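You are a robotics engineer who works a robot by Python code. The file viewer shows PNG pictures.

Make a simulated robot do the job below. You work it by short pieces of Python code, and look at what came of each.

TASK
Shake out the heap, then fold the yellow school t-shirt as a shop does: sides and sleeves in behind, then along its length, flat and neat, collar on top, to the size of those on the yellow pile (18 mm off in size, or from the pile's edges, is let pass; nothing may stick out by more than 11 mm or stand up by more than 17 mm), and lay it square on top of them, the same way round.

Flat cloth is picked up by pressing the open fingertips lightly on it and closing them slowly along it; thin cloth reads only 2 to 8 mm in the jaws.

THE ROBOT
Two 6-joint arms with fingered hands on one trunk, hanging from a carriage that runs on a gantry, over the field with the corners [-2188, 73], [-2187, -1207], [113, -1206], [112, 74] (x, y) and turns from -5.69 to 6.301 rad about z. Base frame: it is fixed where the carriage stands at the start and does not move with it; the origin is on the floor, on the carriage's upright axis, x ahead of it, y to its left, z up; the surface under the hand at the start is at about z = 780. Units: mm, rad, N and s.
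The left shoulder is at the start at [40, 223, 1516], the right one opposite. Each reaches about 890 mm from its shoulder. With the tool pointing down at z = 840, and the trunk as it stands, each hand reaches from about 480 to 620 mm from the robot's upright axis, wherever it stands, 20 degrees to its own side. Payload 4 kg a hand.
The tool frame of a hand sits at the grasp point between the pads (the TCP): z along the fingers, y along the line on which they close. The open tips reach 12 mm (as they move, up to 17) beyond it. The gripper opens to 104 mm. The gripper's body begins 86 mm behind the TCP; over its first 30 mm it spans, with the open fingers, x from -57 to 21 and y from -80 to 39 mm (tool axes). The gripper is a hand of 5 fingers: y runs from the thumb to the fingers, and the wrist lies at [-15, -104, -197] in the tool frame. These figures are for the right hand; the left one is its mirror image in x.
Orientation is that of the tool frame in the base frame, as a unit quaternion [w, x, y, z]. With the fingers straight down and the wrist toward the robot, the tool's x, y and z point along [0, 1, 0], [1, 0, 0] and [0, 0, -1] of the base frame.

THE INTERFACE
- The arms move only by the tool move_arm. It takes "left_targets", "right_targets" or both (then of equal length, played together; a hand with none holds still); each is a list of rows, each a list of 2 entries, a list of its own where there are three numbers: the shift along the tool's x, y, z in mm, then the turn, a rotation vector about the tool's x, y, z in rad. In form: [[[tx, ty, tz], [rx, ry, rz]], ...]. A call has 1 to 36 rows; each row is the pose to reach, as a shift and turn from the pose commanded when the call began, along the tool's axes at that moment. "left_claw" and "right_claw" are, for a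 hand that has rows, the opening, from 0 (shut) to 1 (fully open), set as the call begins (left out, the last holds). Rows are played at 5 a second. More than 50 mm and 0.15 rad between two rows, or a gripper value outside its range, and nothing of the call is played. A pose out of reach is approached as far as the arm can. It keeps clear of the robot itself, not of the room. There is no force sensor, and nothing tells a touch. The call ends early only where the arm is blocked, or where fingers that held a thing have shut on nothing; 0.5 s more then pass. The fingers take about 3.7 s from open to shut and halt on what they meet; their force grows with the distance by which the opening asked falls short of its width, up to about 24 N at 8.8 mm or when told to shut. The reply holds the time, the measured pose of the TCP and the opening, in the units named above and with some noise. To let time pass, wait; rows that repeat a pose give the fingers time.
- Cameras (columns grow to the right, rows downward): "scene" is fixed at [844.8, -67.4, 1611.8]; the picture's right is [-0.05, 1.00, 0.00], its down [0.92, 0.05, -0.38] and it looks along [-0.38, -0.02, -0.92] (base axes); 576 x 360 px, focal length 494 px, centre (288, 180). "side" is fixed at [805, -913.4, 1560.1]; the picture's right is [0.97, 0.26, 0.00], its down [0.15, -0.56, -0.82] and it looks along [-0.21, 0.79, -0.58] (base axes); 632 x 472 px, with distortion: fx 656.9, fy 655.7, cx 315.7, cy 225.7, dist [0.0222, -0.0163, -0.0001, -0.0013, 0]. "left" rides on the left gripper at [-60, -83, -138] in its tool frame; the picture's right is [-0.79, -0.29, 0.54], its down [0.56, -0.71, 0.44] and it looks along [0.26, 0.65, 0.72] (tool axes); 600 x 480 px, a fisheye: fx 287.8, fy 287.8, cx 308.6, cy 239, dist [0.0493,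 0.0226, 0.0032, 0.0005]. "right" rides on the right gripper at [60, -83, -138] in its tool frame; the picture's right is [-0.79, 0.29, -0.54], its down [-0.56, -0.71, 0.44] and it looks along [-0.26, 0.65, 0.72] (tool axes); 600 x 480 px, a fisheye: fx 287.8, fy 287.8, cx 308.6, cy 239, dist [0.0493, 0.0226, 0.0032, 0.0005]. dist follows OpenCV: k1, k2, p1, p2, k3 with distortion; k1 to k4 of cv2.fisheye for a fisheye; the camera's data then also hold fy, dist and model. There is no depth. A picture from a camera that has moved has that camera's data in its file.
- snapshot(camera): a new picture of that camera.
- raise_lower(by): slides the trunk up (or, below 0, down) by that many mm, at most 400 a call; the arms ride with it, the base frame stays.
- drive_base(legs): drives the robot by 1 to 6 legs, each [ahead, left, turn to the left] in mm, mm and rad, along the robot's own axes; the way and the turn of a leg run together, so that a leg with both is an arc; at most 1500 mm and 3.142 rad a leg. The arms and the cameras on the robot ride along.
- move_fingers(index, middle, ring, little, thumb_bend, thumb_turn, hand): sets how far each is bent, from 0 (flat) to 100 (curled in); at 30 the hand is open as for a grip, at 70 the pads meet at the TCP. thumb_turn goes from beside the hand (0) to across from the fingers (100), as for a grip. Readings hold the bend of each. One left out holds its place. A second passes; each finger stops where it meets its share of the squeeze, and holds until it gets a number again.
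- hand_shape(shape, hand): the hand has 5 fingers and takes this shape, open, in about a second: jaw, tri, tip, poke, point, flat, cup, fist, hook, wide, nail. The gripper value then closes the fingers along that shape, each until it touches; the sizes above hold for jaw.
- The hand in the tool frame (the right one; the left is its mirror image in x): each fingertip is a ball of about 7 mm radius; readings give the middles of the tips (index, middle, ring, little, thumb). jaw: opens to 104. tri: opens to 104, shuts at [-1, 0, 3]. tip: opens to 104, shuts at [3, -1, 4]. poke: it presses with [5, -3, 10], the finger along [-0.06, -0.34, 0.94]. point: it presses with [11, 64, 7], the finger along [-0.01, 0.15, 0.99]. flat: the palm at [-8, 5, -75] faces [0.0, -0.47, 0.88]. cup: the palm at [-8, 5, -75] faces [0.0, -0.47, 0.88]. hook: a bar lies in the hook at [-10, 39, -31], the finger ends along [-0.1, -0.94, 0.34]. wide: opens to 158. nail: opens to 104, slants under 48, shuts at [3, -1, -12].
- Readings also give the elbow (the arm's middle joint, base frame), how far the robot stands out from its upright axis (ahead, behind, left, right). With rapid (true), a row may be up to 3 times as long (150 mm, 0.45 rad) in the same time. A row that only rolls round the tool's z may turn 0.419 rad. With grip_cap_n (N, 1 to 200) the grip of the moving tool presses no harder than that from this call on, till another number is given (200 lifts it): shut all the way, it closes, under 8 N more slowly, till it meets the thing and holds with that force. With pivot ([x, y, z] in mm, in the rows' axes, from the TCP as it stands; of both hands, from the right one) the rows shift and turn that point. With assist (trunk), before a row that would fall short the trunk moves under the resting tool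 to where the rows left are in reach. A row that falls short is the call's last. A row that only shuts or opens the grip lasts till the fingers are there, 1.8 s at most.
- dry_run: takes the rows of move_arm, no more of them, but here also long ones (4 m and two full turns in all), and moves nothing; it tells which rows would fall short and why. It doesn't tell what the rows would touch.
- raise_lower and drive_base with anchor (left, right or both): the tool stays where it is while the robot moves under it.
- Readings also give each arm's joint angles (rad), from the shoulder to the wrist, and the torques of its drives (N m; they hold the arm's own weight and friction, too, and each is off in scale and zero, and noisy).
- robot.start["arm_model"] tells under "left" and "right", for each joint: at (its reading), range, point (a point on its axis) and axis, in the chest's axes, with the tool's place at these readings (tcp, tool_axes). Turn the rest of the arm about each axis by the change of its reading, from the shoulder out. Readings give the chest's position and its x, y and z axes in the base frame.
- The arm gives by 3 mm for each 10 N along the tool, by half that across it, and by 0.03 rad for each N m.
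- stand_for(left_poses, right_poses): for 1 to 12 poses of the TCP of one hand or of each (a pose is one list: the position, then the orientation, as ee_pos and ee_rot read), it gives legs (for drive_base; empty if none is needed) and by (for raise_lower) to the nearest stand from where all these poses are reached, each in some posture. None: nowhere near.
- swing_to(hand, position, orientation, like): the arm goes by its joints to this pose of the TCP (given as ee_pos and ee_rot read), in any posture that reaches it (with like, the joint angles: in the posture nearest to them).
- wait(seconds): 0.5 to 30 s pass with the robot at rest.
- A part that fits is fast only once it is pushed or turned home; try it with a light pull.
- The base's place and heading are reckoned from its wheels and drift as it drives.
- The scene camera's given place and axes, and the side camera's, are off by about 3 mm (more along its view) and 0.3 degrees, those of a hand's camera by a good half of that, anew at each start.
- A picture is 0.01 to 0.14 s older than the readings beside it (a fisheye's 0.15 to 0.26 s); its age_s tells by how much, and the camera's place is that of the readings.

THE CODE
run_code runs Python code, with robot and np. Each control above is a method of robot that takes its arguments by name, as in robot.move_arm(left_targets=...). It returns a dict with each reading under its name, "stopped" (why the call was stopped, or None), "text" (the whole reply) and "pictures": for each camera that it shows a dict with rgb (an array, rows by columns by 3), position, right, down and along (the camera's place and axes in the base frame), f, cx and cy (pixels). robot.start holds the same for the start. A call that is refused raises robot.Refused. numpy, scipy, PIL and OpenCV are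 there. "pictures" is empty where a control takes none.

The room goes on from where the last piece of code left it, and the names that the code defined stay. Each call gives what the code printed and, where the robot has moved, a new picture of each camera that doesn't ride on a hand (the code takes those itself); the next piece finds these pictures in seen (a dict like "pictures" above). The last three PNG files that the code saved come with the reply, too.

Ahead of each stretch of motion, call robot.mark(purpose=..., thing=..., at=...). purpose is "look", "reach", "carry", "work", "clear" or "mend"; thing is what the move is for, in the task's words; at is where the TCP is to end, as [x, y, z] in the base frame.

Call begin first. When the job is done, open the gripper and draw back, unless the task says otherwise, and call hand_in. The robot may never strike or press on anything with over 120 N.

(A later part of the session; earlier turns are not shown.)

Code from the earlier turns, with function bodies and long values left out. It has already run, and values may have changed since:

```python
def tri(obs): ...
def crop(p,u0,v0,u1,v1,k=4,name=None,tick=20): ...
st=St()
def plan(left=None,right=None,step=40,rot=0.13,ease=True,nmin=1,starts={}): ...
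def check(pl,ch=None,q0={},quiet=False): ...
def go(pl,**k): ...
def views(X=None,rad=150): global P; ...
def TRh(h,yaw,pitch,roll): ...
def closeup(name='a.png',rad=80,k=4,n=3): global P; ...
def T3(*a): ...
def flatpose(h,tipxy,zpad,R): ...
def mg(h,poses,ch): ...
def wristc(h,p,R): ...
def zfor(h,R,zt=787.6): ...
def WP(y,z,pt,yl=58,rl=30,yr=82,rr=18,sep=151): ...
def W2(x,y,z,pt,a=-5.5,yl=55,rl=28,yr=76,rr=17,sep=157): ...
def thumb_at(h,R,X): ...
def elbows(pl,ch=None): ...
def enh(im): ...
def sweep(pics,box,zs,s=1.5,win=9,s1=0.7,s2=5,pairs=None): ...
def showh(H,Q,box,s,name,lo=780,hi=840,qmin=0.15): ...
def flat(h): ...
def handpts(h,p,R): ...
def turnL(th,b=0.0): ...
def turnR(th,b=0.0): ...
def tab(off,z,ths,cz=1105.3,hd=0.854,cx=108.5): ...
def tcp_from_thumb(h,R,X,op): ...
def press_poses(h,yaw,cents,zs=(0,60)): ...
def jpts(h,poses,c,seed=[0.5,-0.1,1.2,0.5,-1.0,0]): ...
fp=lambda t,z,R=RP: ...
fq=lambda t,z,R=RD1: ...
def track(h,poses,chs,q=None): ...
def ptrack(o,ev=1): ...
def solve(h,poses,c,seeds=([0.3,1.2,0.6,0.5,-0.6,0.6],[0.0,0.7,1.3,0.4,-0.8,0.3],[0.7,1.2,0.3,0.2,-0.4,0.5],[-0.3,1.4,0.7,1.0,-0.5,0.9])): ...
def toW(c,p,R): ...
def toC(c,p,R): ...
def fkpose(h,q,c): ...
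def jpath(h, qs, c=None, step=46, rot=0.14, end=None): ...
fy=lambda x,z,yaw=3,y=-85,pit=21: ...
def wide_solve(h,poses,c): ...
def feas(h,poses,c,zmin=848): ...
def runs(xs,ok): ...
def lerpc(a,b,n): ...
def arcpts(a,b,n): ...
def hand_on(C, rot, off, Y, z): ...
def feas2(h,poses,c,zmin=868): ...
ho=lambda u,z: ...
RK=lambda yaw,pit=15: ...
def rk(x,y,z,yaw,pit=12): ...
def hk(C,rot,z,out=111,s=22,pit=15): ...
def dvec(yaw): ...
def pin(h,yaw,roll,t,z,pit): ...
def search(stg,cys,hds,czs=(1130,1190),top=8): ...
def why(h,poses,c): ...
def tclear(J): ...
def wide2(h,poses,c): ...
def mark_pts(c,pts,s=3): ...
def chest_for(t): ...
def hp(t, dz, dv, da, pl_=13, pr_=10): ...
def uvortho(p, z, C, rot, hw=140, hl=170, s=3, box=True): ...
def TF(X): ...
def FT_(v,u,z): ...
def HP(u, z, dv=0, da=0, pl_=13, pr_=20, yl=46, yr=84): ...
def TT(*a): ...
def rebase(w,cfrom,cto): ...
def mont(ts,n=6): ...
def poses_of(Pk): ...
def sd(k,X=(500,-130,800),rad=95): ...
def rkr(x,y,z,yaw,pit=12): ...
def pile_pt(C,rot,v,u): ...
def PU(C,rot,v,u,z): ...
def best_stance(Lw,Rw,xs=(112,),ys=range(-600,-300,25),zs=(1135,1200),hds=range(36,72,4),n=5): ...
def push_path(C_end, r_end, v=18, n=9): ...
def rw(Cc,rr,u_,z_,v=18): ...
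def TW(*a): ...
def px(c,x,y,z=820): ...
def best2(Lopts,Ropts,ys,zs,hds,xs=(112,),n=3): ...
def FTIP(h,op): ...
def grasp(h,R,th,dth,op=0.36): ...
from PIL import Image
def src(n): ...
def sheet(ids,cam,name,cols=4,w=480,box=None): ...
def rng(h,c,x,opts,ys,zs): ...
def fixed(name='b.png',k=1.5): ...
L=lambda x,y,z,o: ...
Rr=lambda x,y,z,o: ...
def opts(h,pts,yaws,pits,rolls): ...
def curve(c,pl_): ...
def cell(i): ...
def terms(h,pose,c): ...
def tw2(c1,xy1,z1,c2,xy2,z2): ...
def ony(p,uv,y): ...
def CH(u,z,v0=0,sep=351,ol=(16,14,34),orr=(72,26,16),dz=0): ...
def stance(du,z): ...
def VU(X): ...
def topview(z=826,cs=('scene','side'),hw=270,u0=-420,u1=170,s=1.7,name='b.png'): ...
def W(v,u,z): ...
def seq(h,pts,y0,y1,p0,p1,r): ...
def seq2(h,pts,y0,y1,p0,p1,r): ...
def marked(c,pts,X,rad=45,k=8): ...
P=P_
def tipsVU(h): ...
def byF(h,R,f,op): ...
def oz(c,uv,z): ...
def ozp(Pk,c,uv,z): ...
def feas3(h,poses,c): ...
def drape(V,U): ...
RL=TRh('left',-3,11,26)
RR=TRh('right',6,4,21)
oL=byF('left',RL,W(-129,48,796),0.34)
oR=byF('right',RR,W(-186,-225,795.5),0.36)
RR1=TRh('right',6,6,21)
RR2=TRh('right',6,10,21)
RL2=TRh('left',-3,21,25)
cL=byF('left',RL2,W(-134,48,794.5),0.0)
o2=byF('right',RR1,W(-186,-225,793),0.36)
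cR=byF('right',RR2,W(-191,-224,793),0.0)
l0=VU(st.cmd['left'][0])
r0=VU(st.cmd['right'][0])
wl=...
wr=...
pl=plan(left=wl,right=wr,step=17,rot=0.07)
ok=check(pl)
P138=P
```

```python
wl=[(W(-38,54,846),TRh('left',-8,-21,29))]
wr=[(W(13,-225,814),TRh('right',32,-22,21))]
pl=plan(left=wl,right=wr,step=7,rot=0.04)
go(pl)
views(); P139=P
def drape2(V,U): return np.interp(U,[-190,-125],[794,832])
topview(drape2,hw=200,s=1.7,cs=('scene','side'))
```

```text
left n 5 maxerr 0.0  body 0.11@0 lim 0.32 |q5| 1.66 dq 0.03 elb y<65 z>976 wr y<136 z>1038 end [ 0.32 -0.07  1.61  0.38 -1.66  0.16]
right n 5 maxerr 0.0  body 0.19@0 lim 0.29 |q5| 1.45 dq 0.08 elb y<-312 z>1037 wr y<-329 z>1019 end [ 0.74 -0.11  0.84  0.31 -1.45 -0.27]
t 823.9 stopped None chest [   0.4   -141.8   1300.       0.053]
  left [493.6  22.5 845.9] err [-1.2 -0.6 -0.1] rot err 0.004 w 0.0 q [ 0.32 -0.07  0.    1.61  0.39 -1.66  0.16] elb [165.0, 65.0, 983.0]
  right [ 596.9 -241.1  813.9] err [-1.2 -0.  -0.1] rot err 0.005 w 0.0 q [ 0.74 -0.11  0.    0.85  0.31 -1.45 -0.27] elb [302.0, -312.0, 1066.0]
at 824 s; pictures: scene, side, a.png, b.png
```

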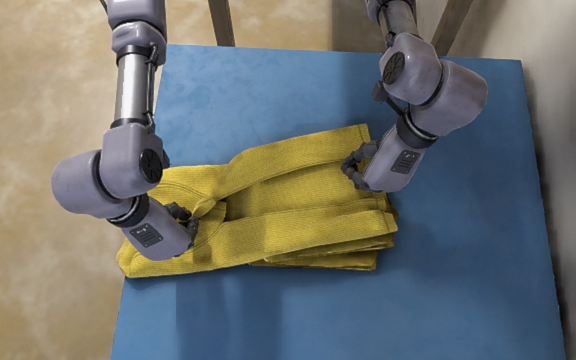

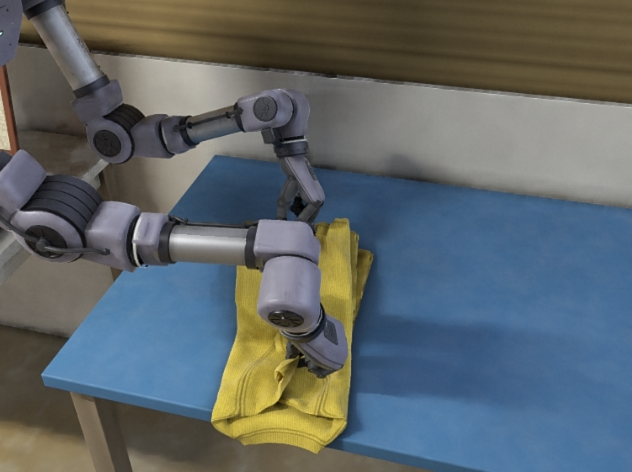

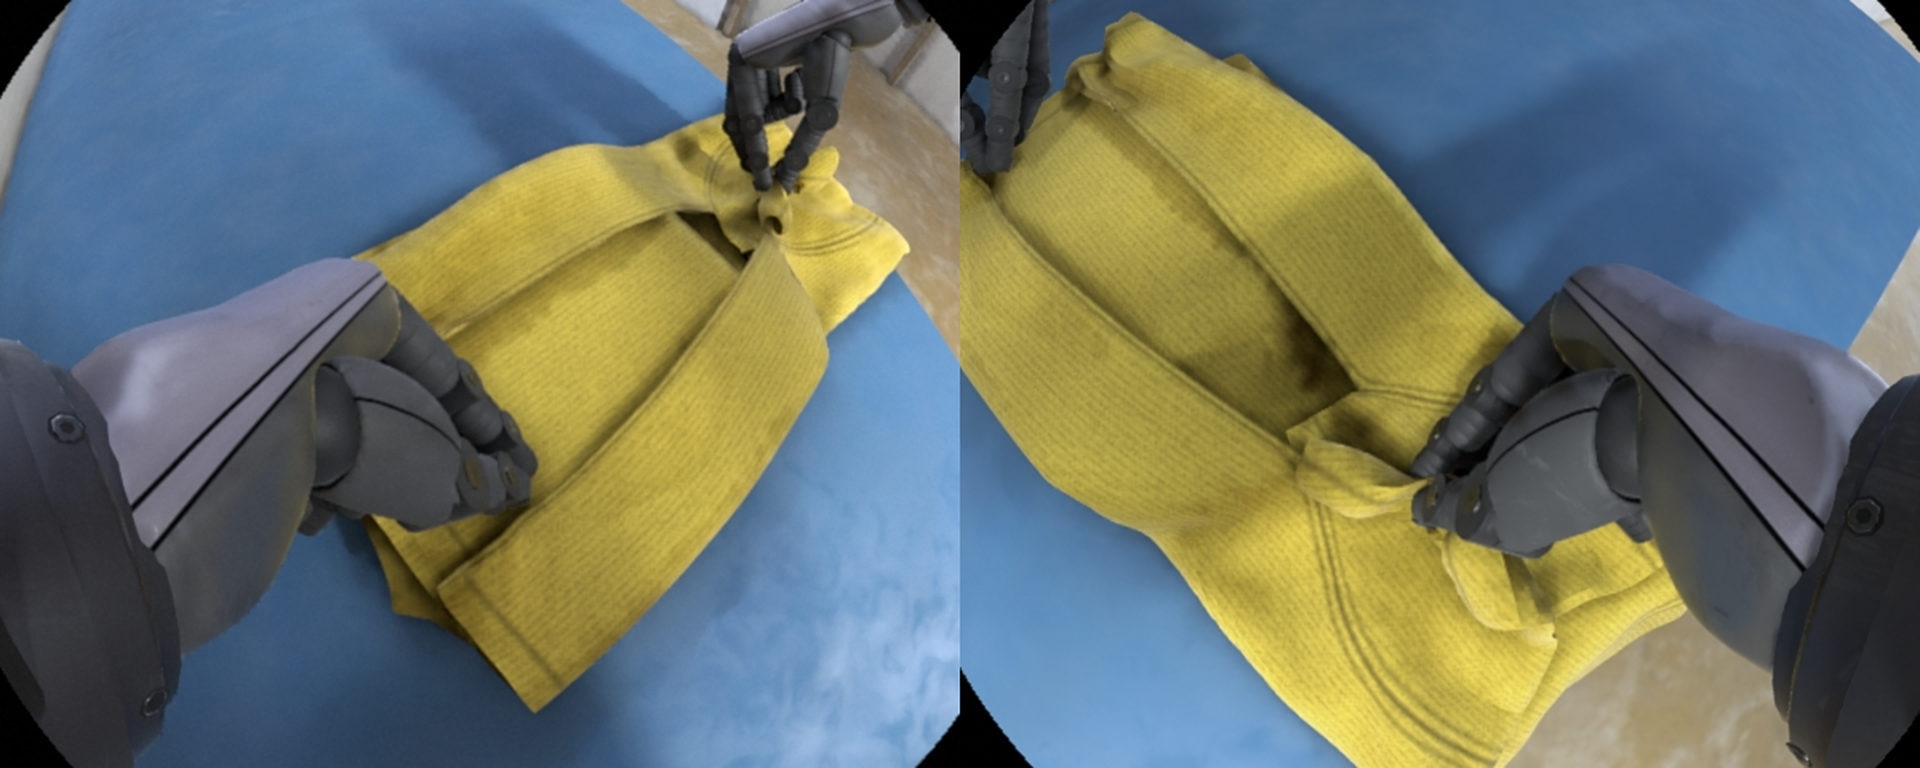

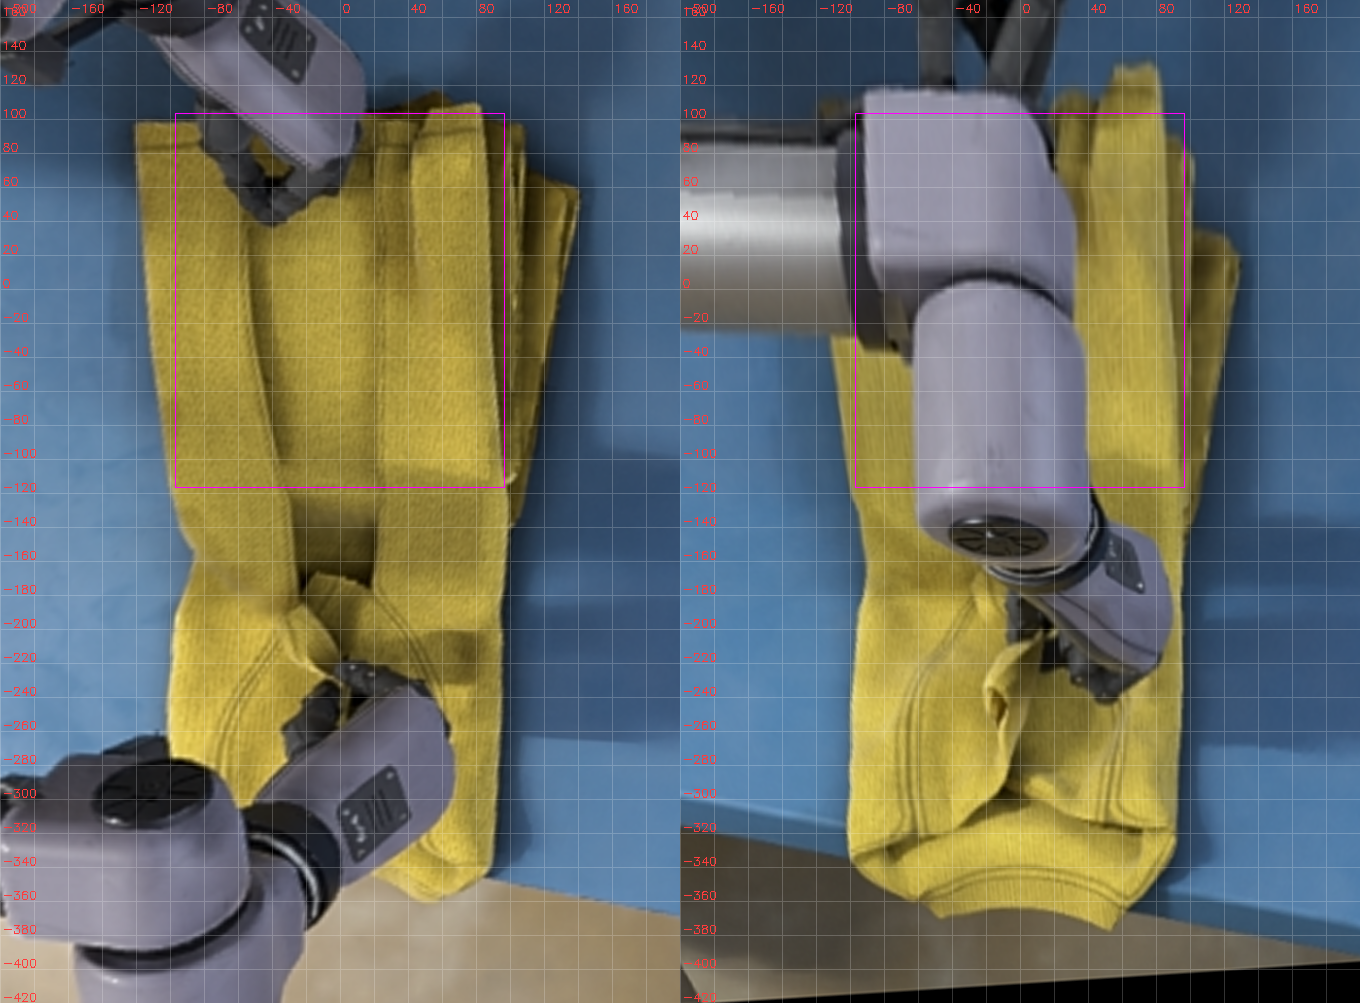

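```python
Image.fromarray(np.hstack([crop(P['left'],220,240,400,460,4),crop(P138['left'],220,240,400,460,4)])).save('a.png')
Image.fromarray(np.hstack([crop(P['right'],0,0,130,160,6),crop(P['scene'],310,110,410,250,7)[:960]])).save('b.png')
print(st.r['left_fingertips'],tipsVU('left'))
```

```text
[[-6.2, 4.9, 5.0], [10.3, -1.3, 3.1], [26.4, -5.3, -63.0], [42.8, -8.0, -69.6], [0.5, -4.4, 3.5]] [[-38.   44.9 842.9]
 [-40.6  62.1 839.1]
 [-44.7  54.2 844.4]]
at 824 s; pictures: a.png, b.png
```

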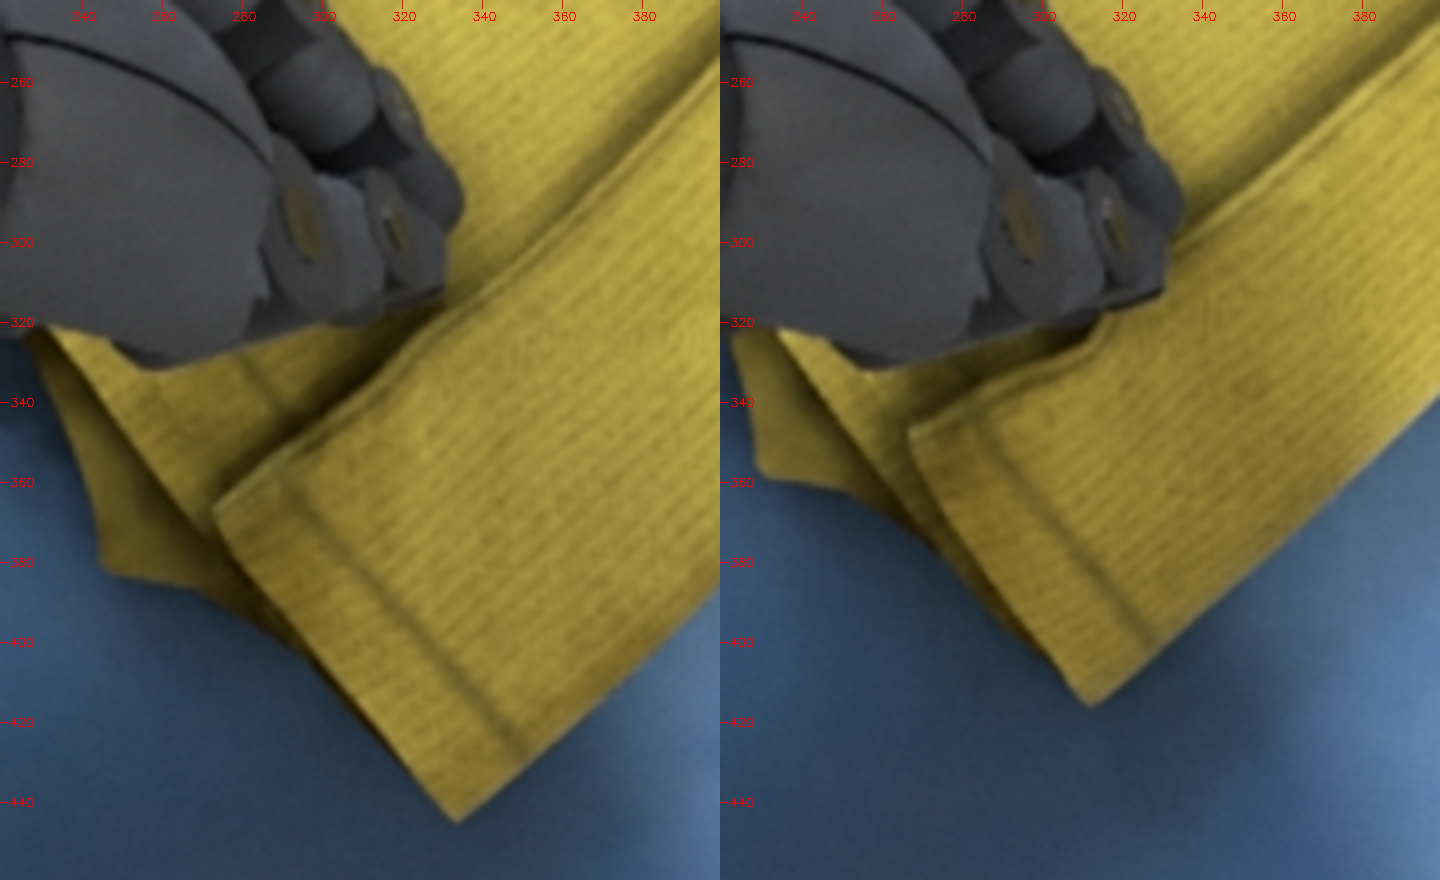

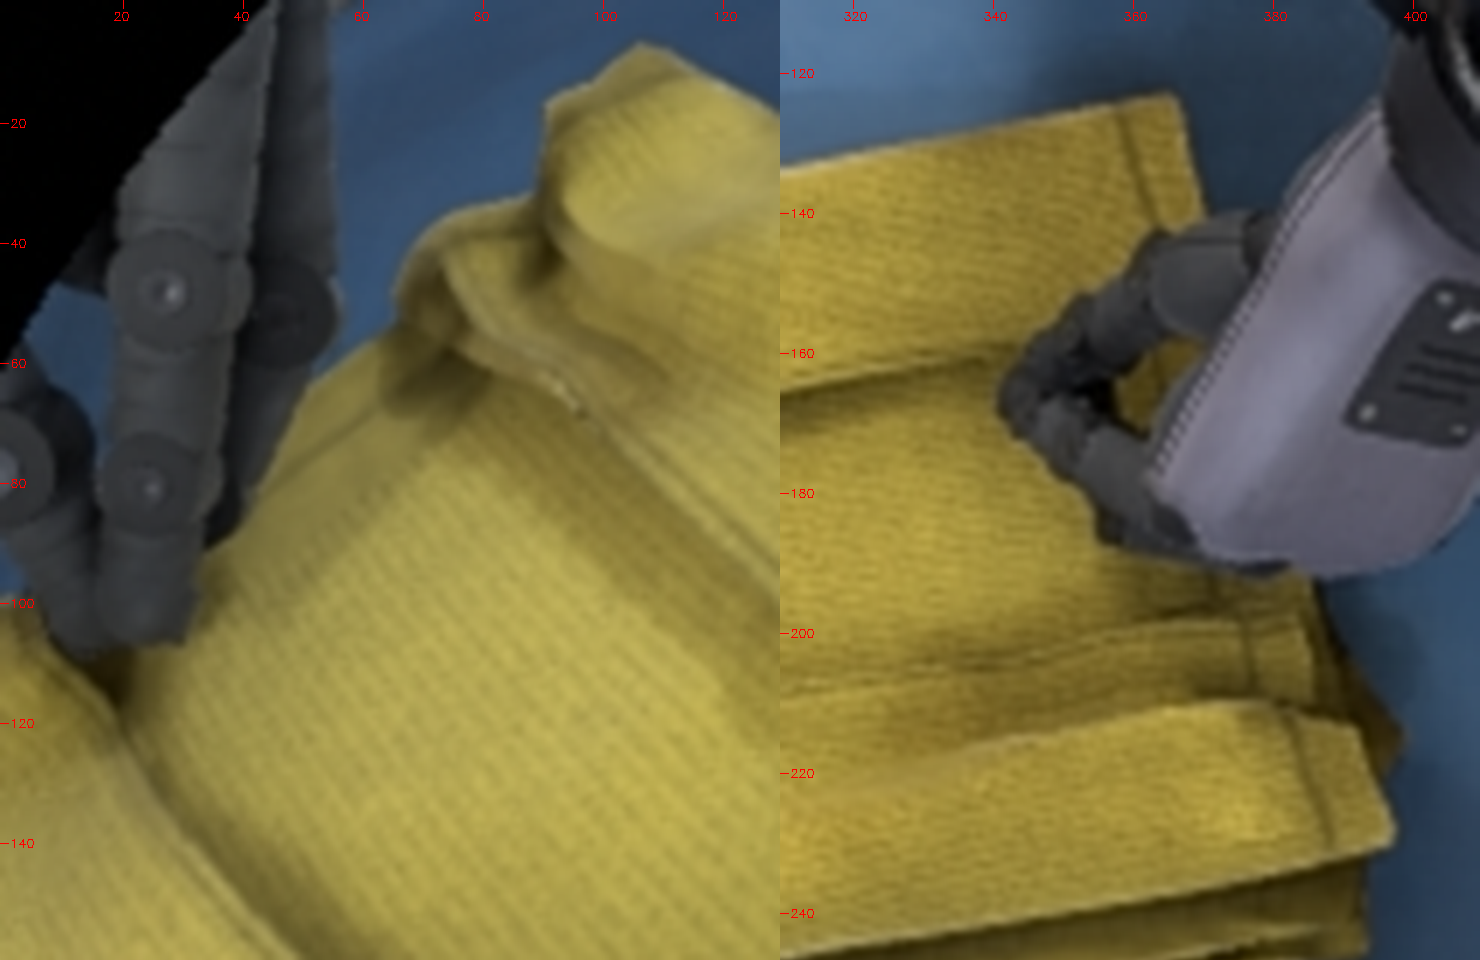

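```python
for nm,a in [('crease corner',(('scene',365.5,123),('left',334,445))),('stitch crease',(('scene',357.5,124.5),('left',350,427))),('T near peak',(('left',245,382),('left',245,382))) ][:2]:
    X,e=T3(*a); print(nm,VU(X),np.round(e,1))
X,e=tri([(P139['left'],(245,382)),(P138['left'],(229,357))]); print('peak',VU(X),e, oz('left',(245,382),815))
for z in (832,838,844): print(z,'edge corner',oz('left',(273.5,367),z),'edge',oz('left',(330,317),z),oz('left',(390,260),z),'| scene',oz('scene',(340,159.5),z),oz('scene',(312,164.5),z),'| right',oz('right',(20,121),z),oz('right',(35,147),z))
print('far',[ (VU(T3(*a)[0]),T3(*a)[1]) for a in [(('scene',397,229),('right',106,7)),(('scene',392,214),('right',91,17)),(('scene',385,200),('right',66,51))]])
print('T far edge',oz('scene',(392,243),819),oz('scene',(310,257),819))
crop(P['scene'],200,100,410,290,7,'b.png'); crop(P['left'],190,60,600,470,3,'a.png')
```

```text
crease corner [-120.3   97.3  832.2] [0.4 0.4]
stitch crease [-116.4   82.   836.6] [1.1 1.1]
peak [-55.4 122.8 812.7] [0.2, 0.2] [-55.4 122.1 815. ]
832 edge corner [-58.   97.9 832. ] edge [-53.7  50.4 832. ] [-48.6  -6.5 832. ] | scene [-56.2  38.9 832. ] [-53.7 -10.8 832. ] | right [-54.2  42.7 832. ] [-53.8  -2.1 832. ]
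838 edge corner [-58.   97.1 838. ] edge [-53.8  51.2 838. ] [-48.9  -3.8 838. ] | scene [-53.6  37.8 838. ] [-51.1 -11.5 838. ] | right [-52.5  32.1 838. ] [-52.1 -10.9 838. ]
844 edge corner [-57.9  96.4 844. ] edge [-53.9  52.  844. ] [-49.2  -1.2 844. ] | scene [-50.9  36.7 844. ] [-48.4 -12.2 844. ] | right [-50.8  21.6 844. ] [-50.4 -19.7 844. ]
far [(array([ 79.3, 107.8, 841.1]), [3.7, 3.7]), (array([ 56.9, 103.4, 843.4]), [0.5, 0.5]), (array([ 21.5, 103.3, 825.5]), [4.3, 4.3])]
T far edge [ 99.3  98.6 819. ] [103.3 -38.9 819. ]
at 824 s; pictures: b.png, a.png
```

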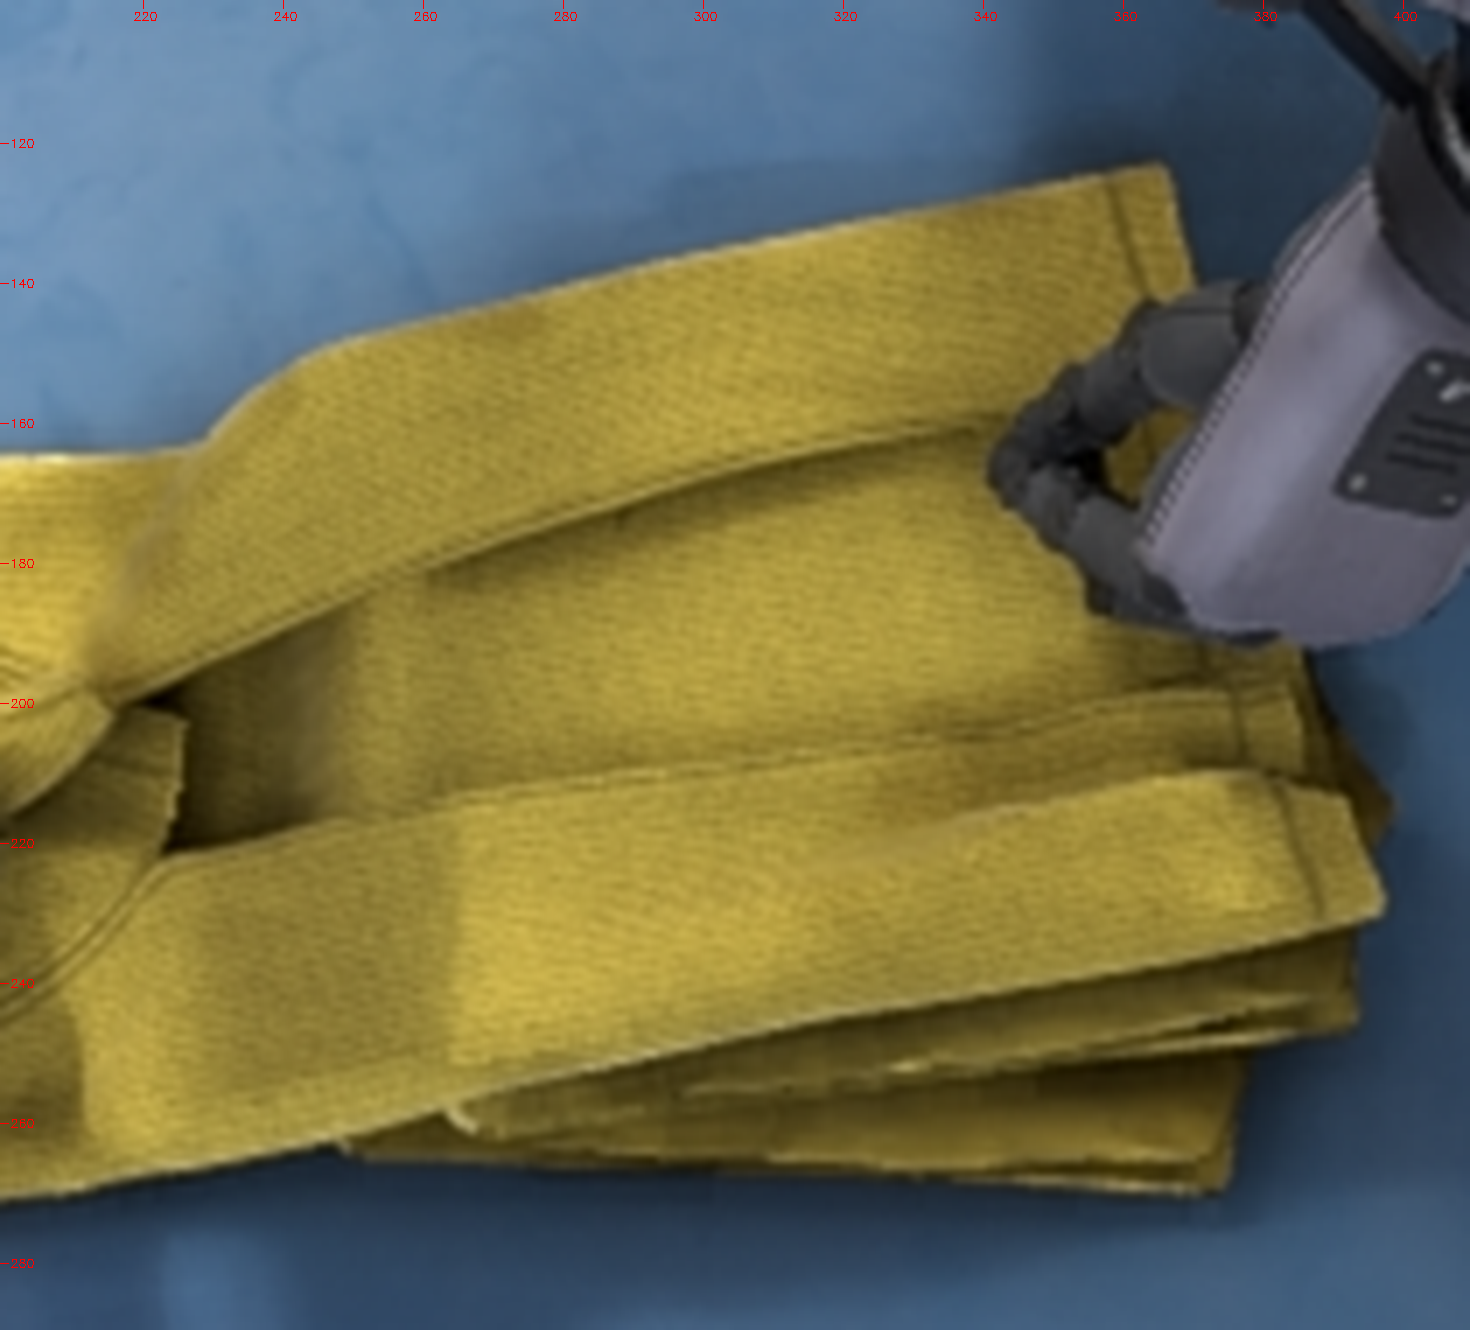

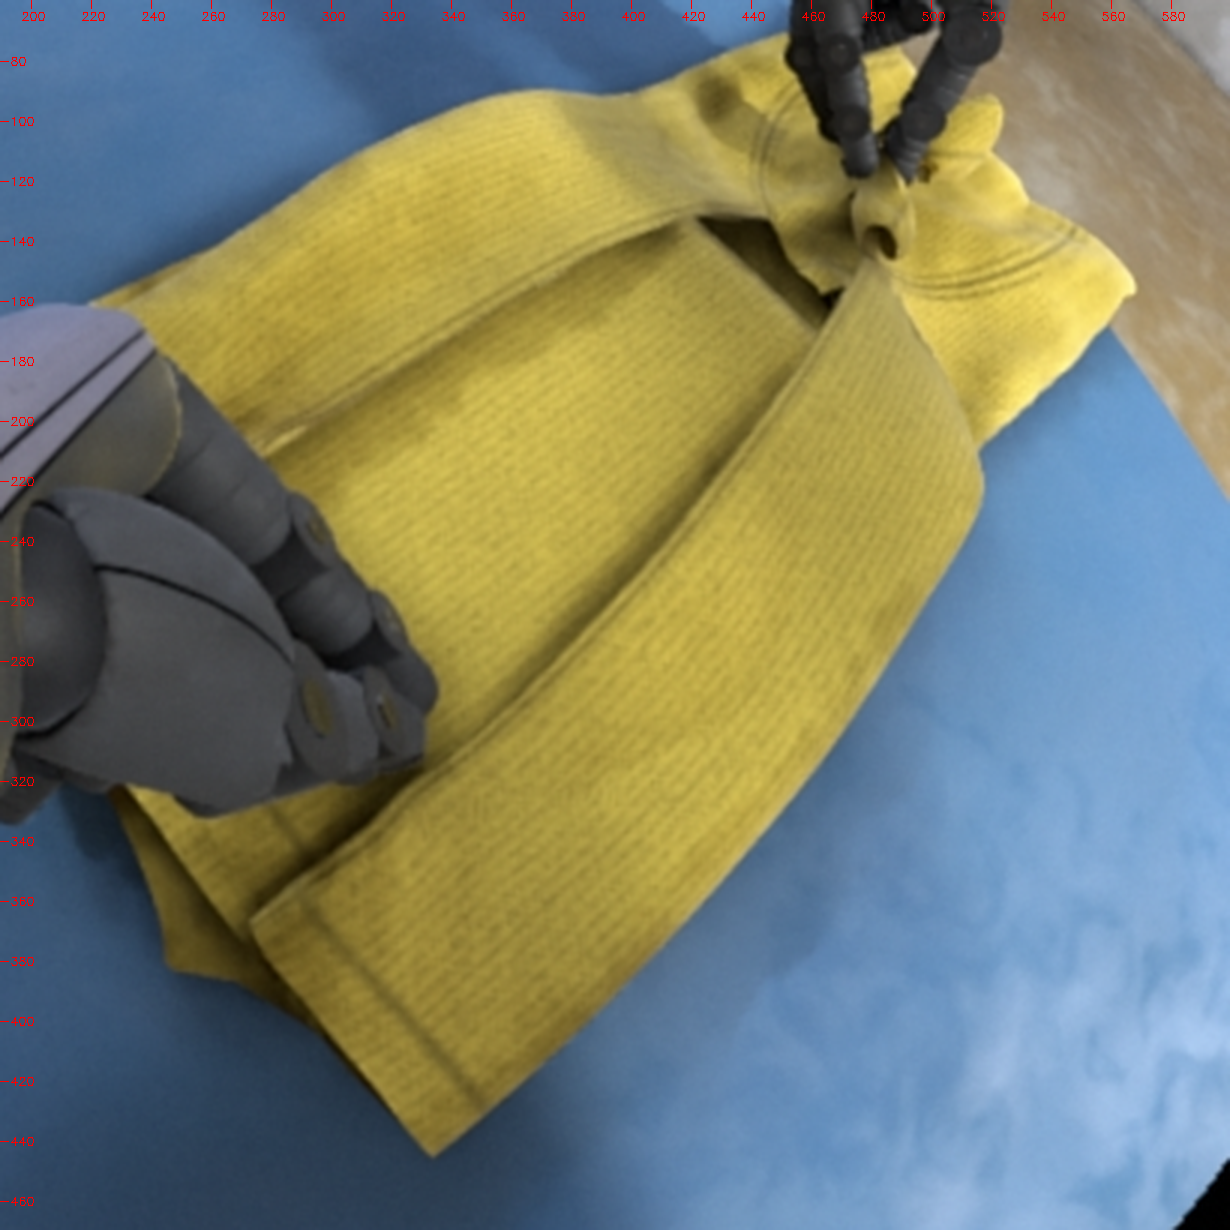

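```python
RL=TRh('left',-8,-12,27)
mid=np.array(st.r['left_fingertips'][1])
def Lm(v,u,z,R=RL): return (W(v,u,z)-R@mid,R)
robot.mark(purpose='mend',thing='near side of the yellow school t-shirt (slid from the pinch 20 mm short)',at=Lm(-44,60,838)[0].round().tolist())
go(plan(left=[Lm(-48,62,852),Lm(-72,62,853),Lm(-81,62,846),Lm(-82,62,838)],step=8,rot=0.06))
print(tipsVU('left'))
go(plan(left=[Lm(-58,61,838)],step=4))
print(tipsVU('left'))
views(); P140=P; topview(drape2,hw=200,s=1.7,cs=('scene','side'))
```

```text
left n 10 maxerr 0.0  body 0.07@7 lim 0.28 |q5| 1.58 dq 0.06 elb y<64 z>964 wr y<136 z>1032 end [ 0.11 -0.12  1.87  0.34 -1.58  0.07]
t 826.7 stopped None chest [   0.5   -141.7   1300.       0.053]
  left [450.8  14.1 845. ] err [-1.  -0.3 -0. ] rot err 0.005 w 0.0 q [ 0.11 -0.12  0.    1.87  0.34 -1.58  0.07] elb [97.0, 45.0, 964.0]
  right [ 597.  -241.   813.9] err [-1.1  0.1 -0.1] rot err 0.005 w 0.0 q [ 0.73 -0.11  0.    0.86  0.31 -1.45 -0.27] elb [301.0, -312.0, 1066.0]
[[-81.9  45.7 843.1]
 [-83.8  62.  838.7]
 [-86.6  53.9 843.8]]
left n 8 maxerr 0.0  body 0.07@0 lim 0.29 |q5| 1.56 dq 0.01 elb y<53 z>964 wr y<129 z>1032 end [ 0.18 -0.1   1.78  0.36 -1.56  0.08]
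t 828.7 stopped None chest [   0.5   -141.8   1300.       0.053]
  left [474.5  17.6 844.5] err [-1.  -0.4 -0.5] rot err 0.005 w 0.0 q [ 0.17 -0.1   0.    1.79  0.35 -1.56  0.08] elb [119.0, 52.0, 968.0]
  right [ 597.1 -241.1  813.9] err [-1.  -0.  -0.1] rot err 0.005 w 0.0 q [ 0.73 -0.11  0.    0.86  0.31 -1.45 -0.27] elb [301.0, -312.0, 1066.0]
[[-59.   45.3 842.8]
 [-59.9  60.9 838.2]
 [-63.1  53.2 841.6]]
at 829 s; pictures: scene, side, a.png, b.png
```

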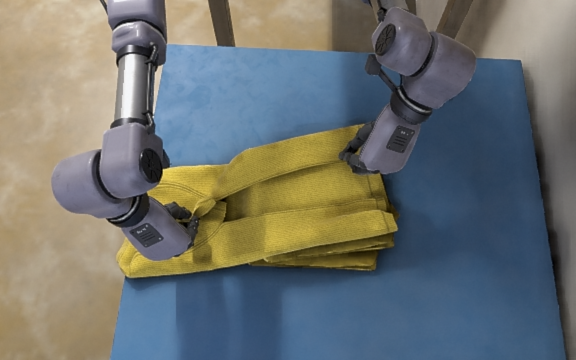

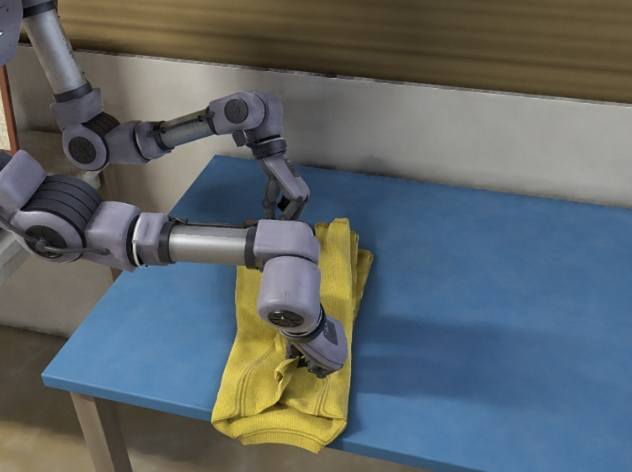

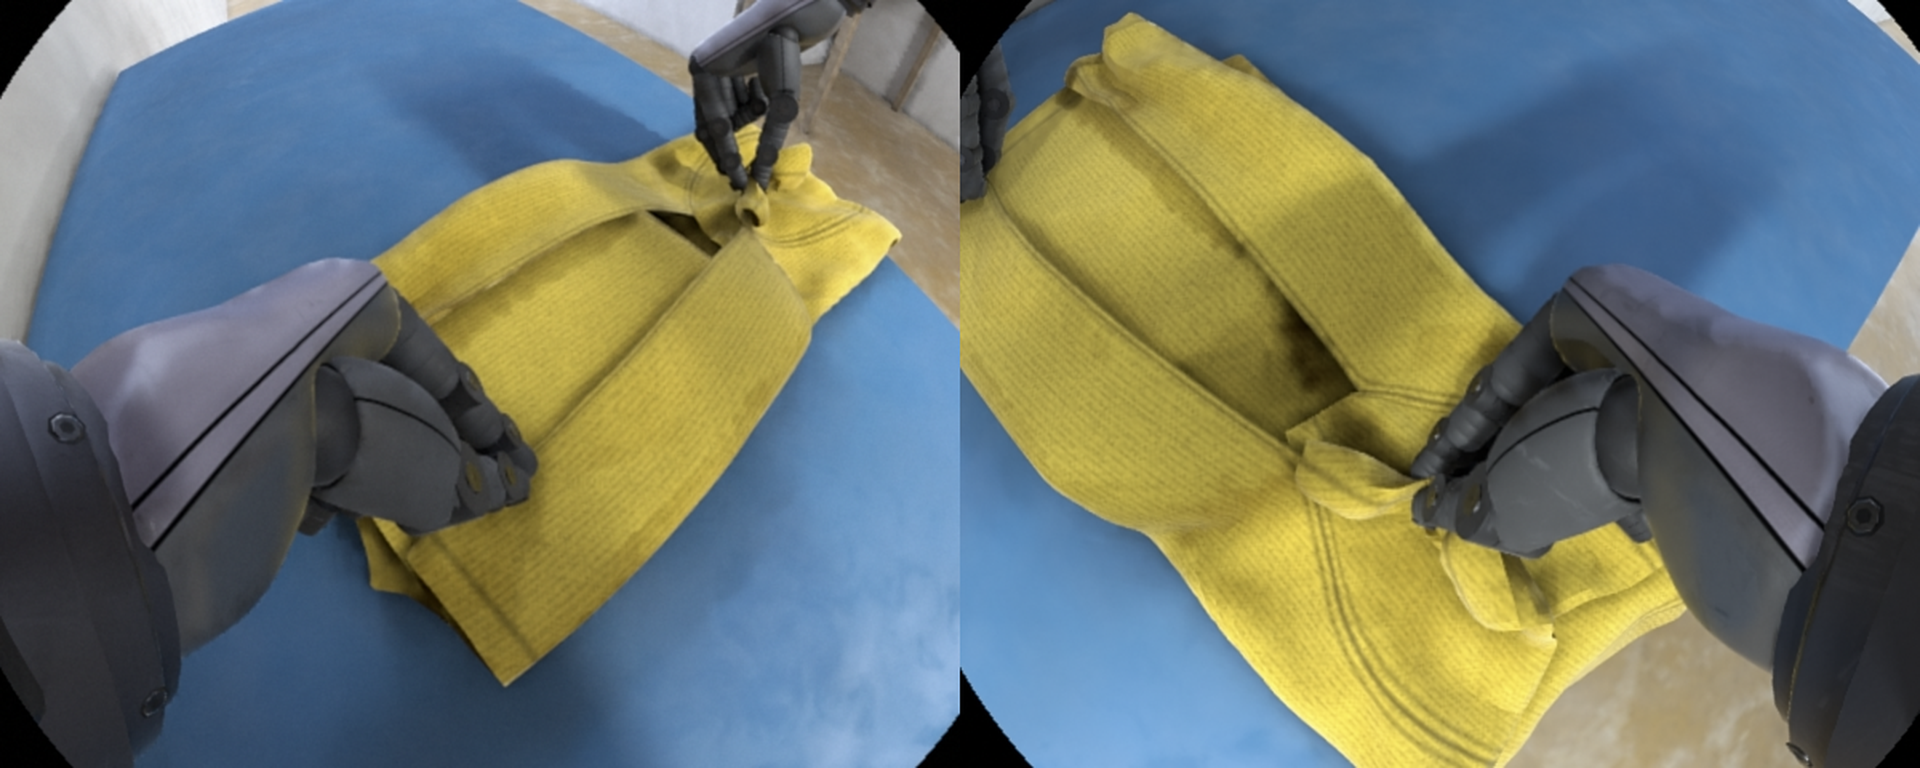

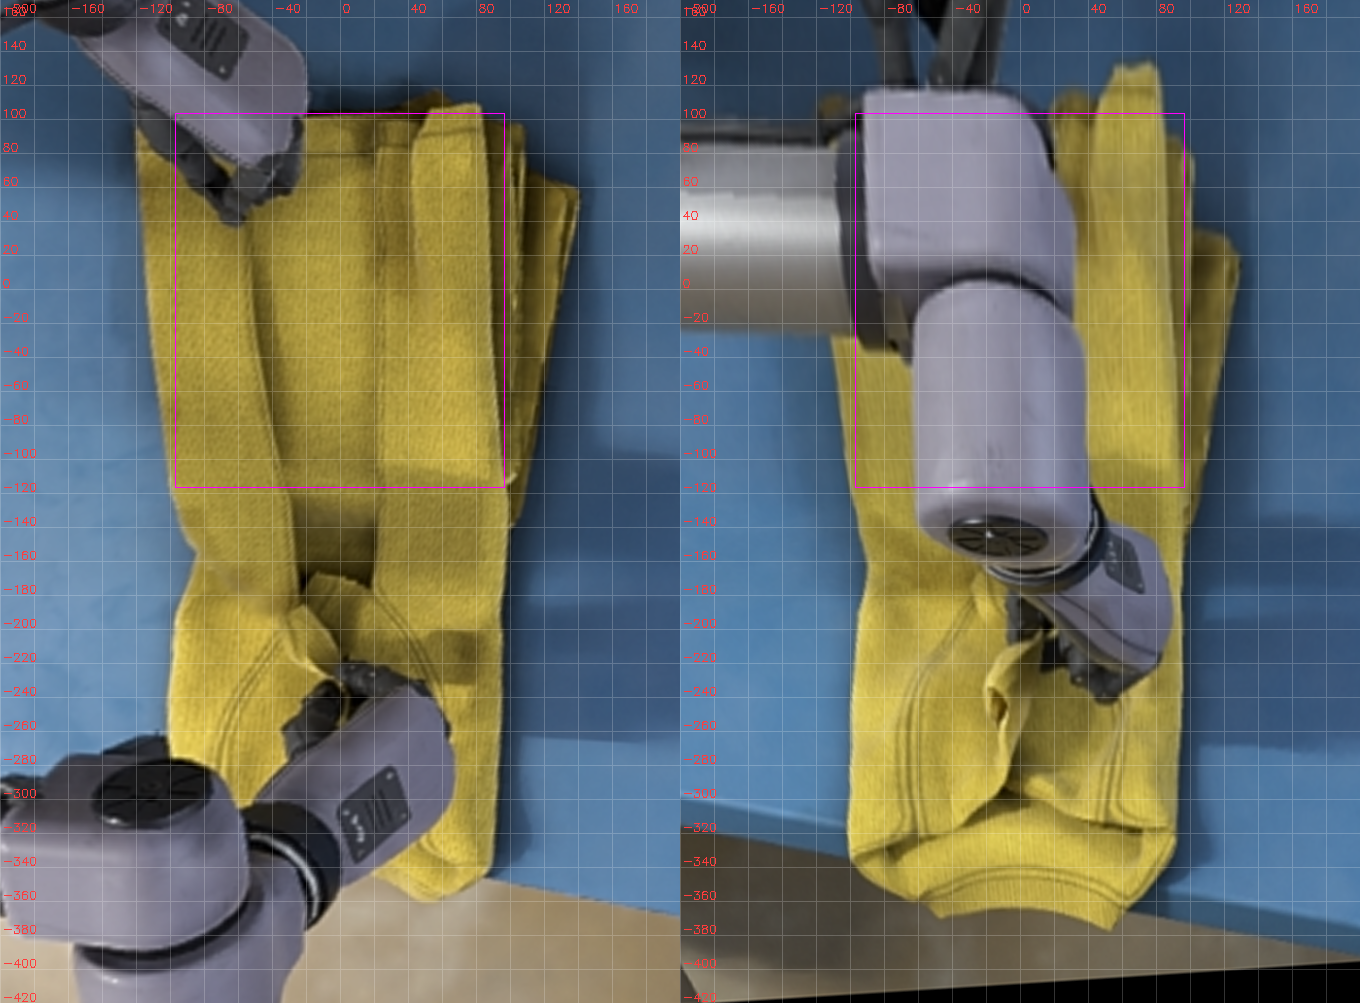

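```python
mid=np.array(st.r['left_fingertips'][1])
go(plan(left=[Lm(-66,62,845),Lm(-78,62,845),Lm(-82,62,834.5)],step=7,rot=0.06))
print(tipsVU('left'))
go(plan(left=[Lm(-62,61,834.5)],step=4))
print(tipsVU('left'))
views(); P141=P; topview(drape2,hw=200,s=1.7,cs=('scene','side'))
```

```text
left n 6 maxerr 0.0  body 0.07@4 lim 0.28 |q5| 1.56 dq 0.03 elb y<53 z>964 wr y<129 z>1028 end [ 0.11 -0.12  1.85  0.34 -1.56  0.07]
t 832.6 stopped None chest [   0.5   -141.8   1300.       0.053]
  left [452.   14.1 840.8] err [-0.6 -0.3 -0. ] rot err 0.005 w 0.0 q [ 0.11 -0.12  0.    1.86  0.34 -1.56  0.07] elb [97.0, 45.0, 964.0]
  right [ 597.1 -241.1  813.9] err [-1.  -0.  -0.1] rot err 0.005 w 0.0 q [ 0.73 -0.11  0.    0.86  0.31 -1.45 -0.27] elb [301.0, -312.0, 1066.0]
[[-81.8  46.2 839.1]
 [-82.6  61.8 834.5]
 [-85.9  54.1 837.9]]
left n 7 maxerr 0.0  body 0.08@0 lim 0.29 |q5| 1.55 dq 0.01 elb y<53 z>964 wr y<128 z>1028 end [ 0.17 -0.1   1.79  0.36 -1.55  0.07]
t 834.3 stopped None chest [   0.5   -141.7   1300.       0.053]
  left [471.5  16.6 840.7] err [-0.9 -0.6 -0.1] rot err 0.005 w 0.0 q [ 0.16 -0.11  0.    1.79  0.35 -1.55  0.07] elb [116.0, 51.0, 967.0]
  right [ 597.1 -241.1  813.9] err [-1.  -0.  -0.1] rot err 0.005 w 0.0 q [ 0.73 -0.11  0.    0.86  0.31 -1.45 -0.27] elb [301.0, -312.0, 1066.0]
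[[-62.2  44.9 839. ]
 [-63.   60.5 834.4]
 [-64.8  52.4 838.2]]
at 834 s; pictures: scene, side, a.png, b.png
```

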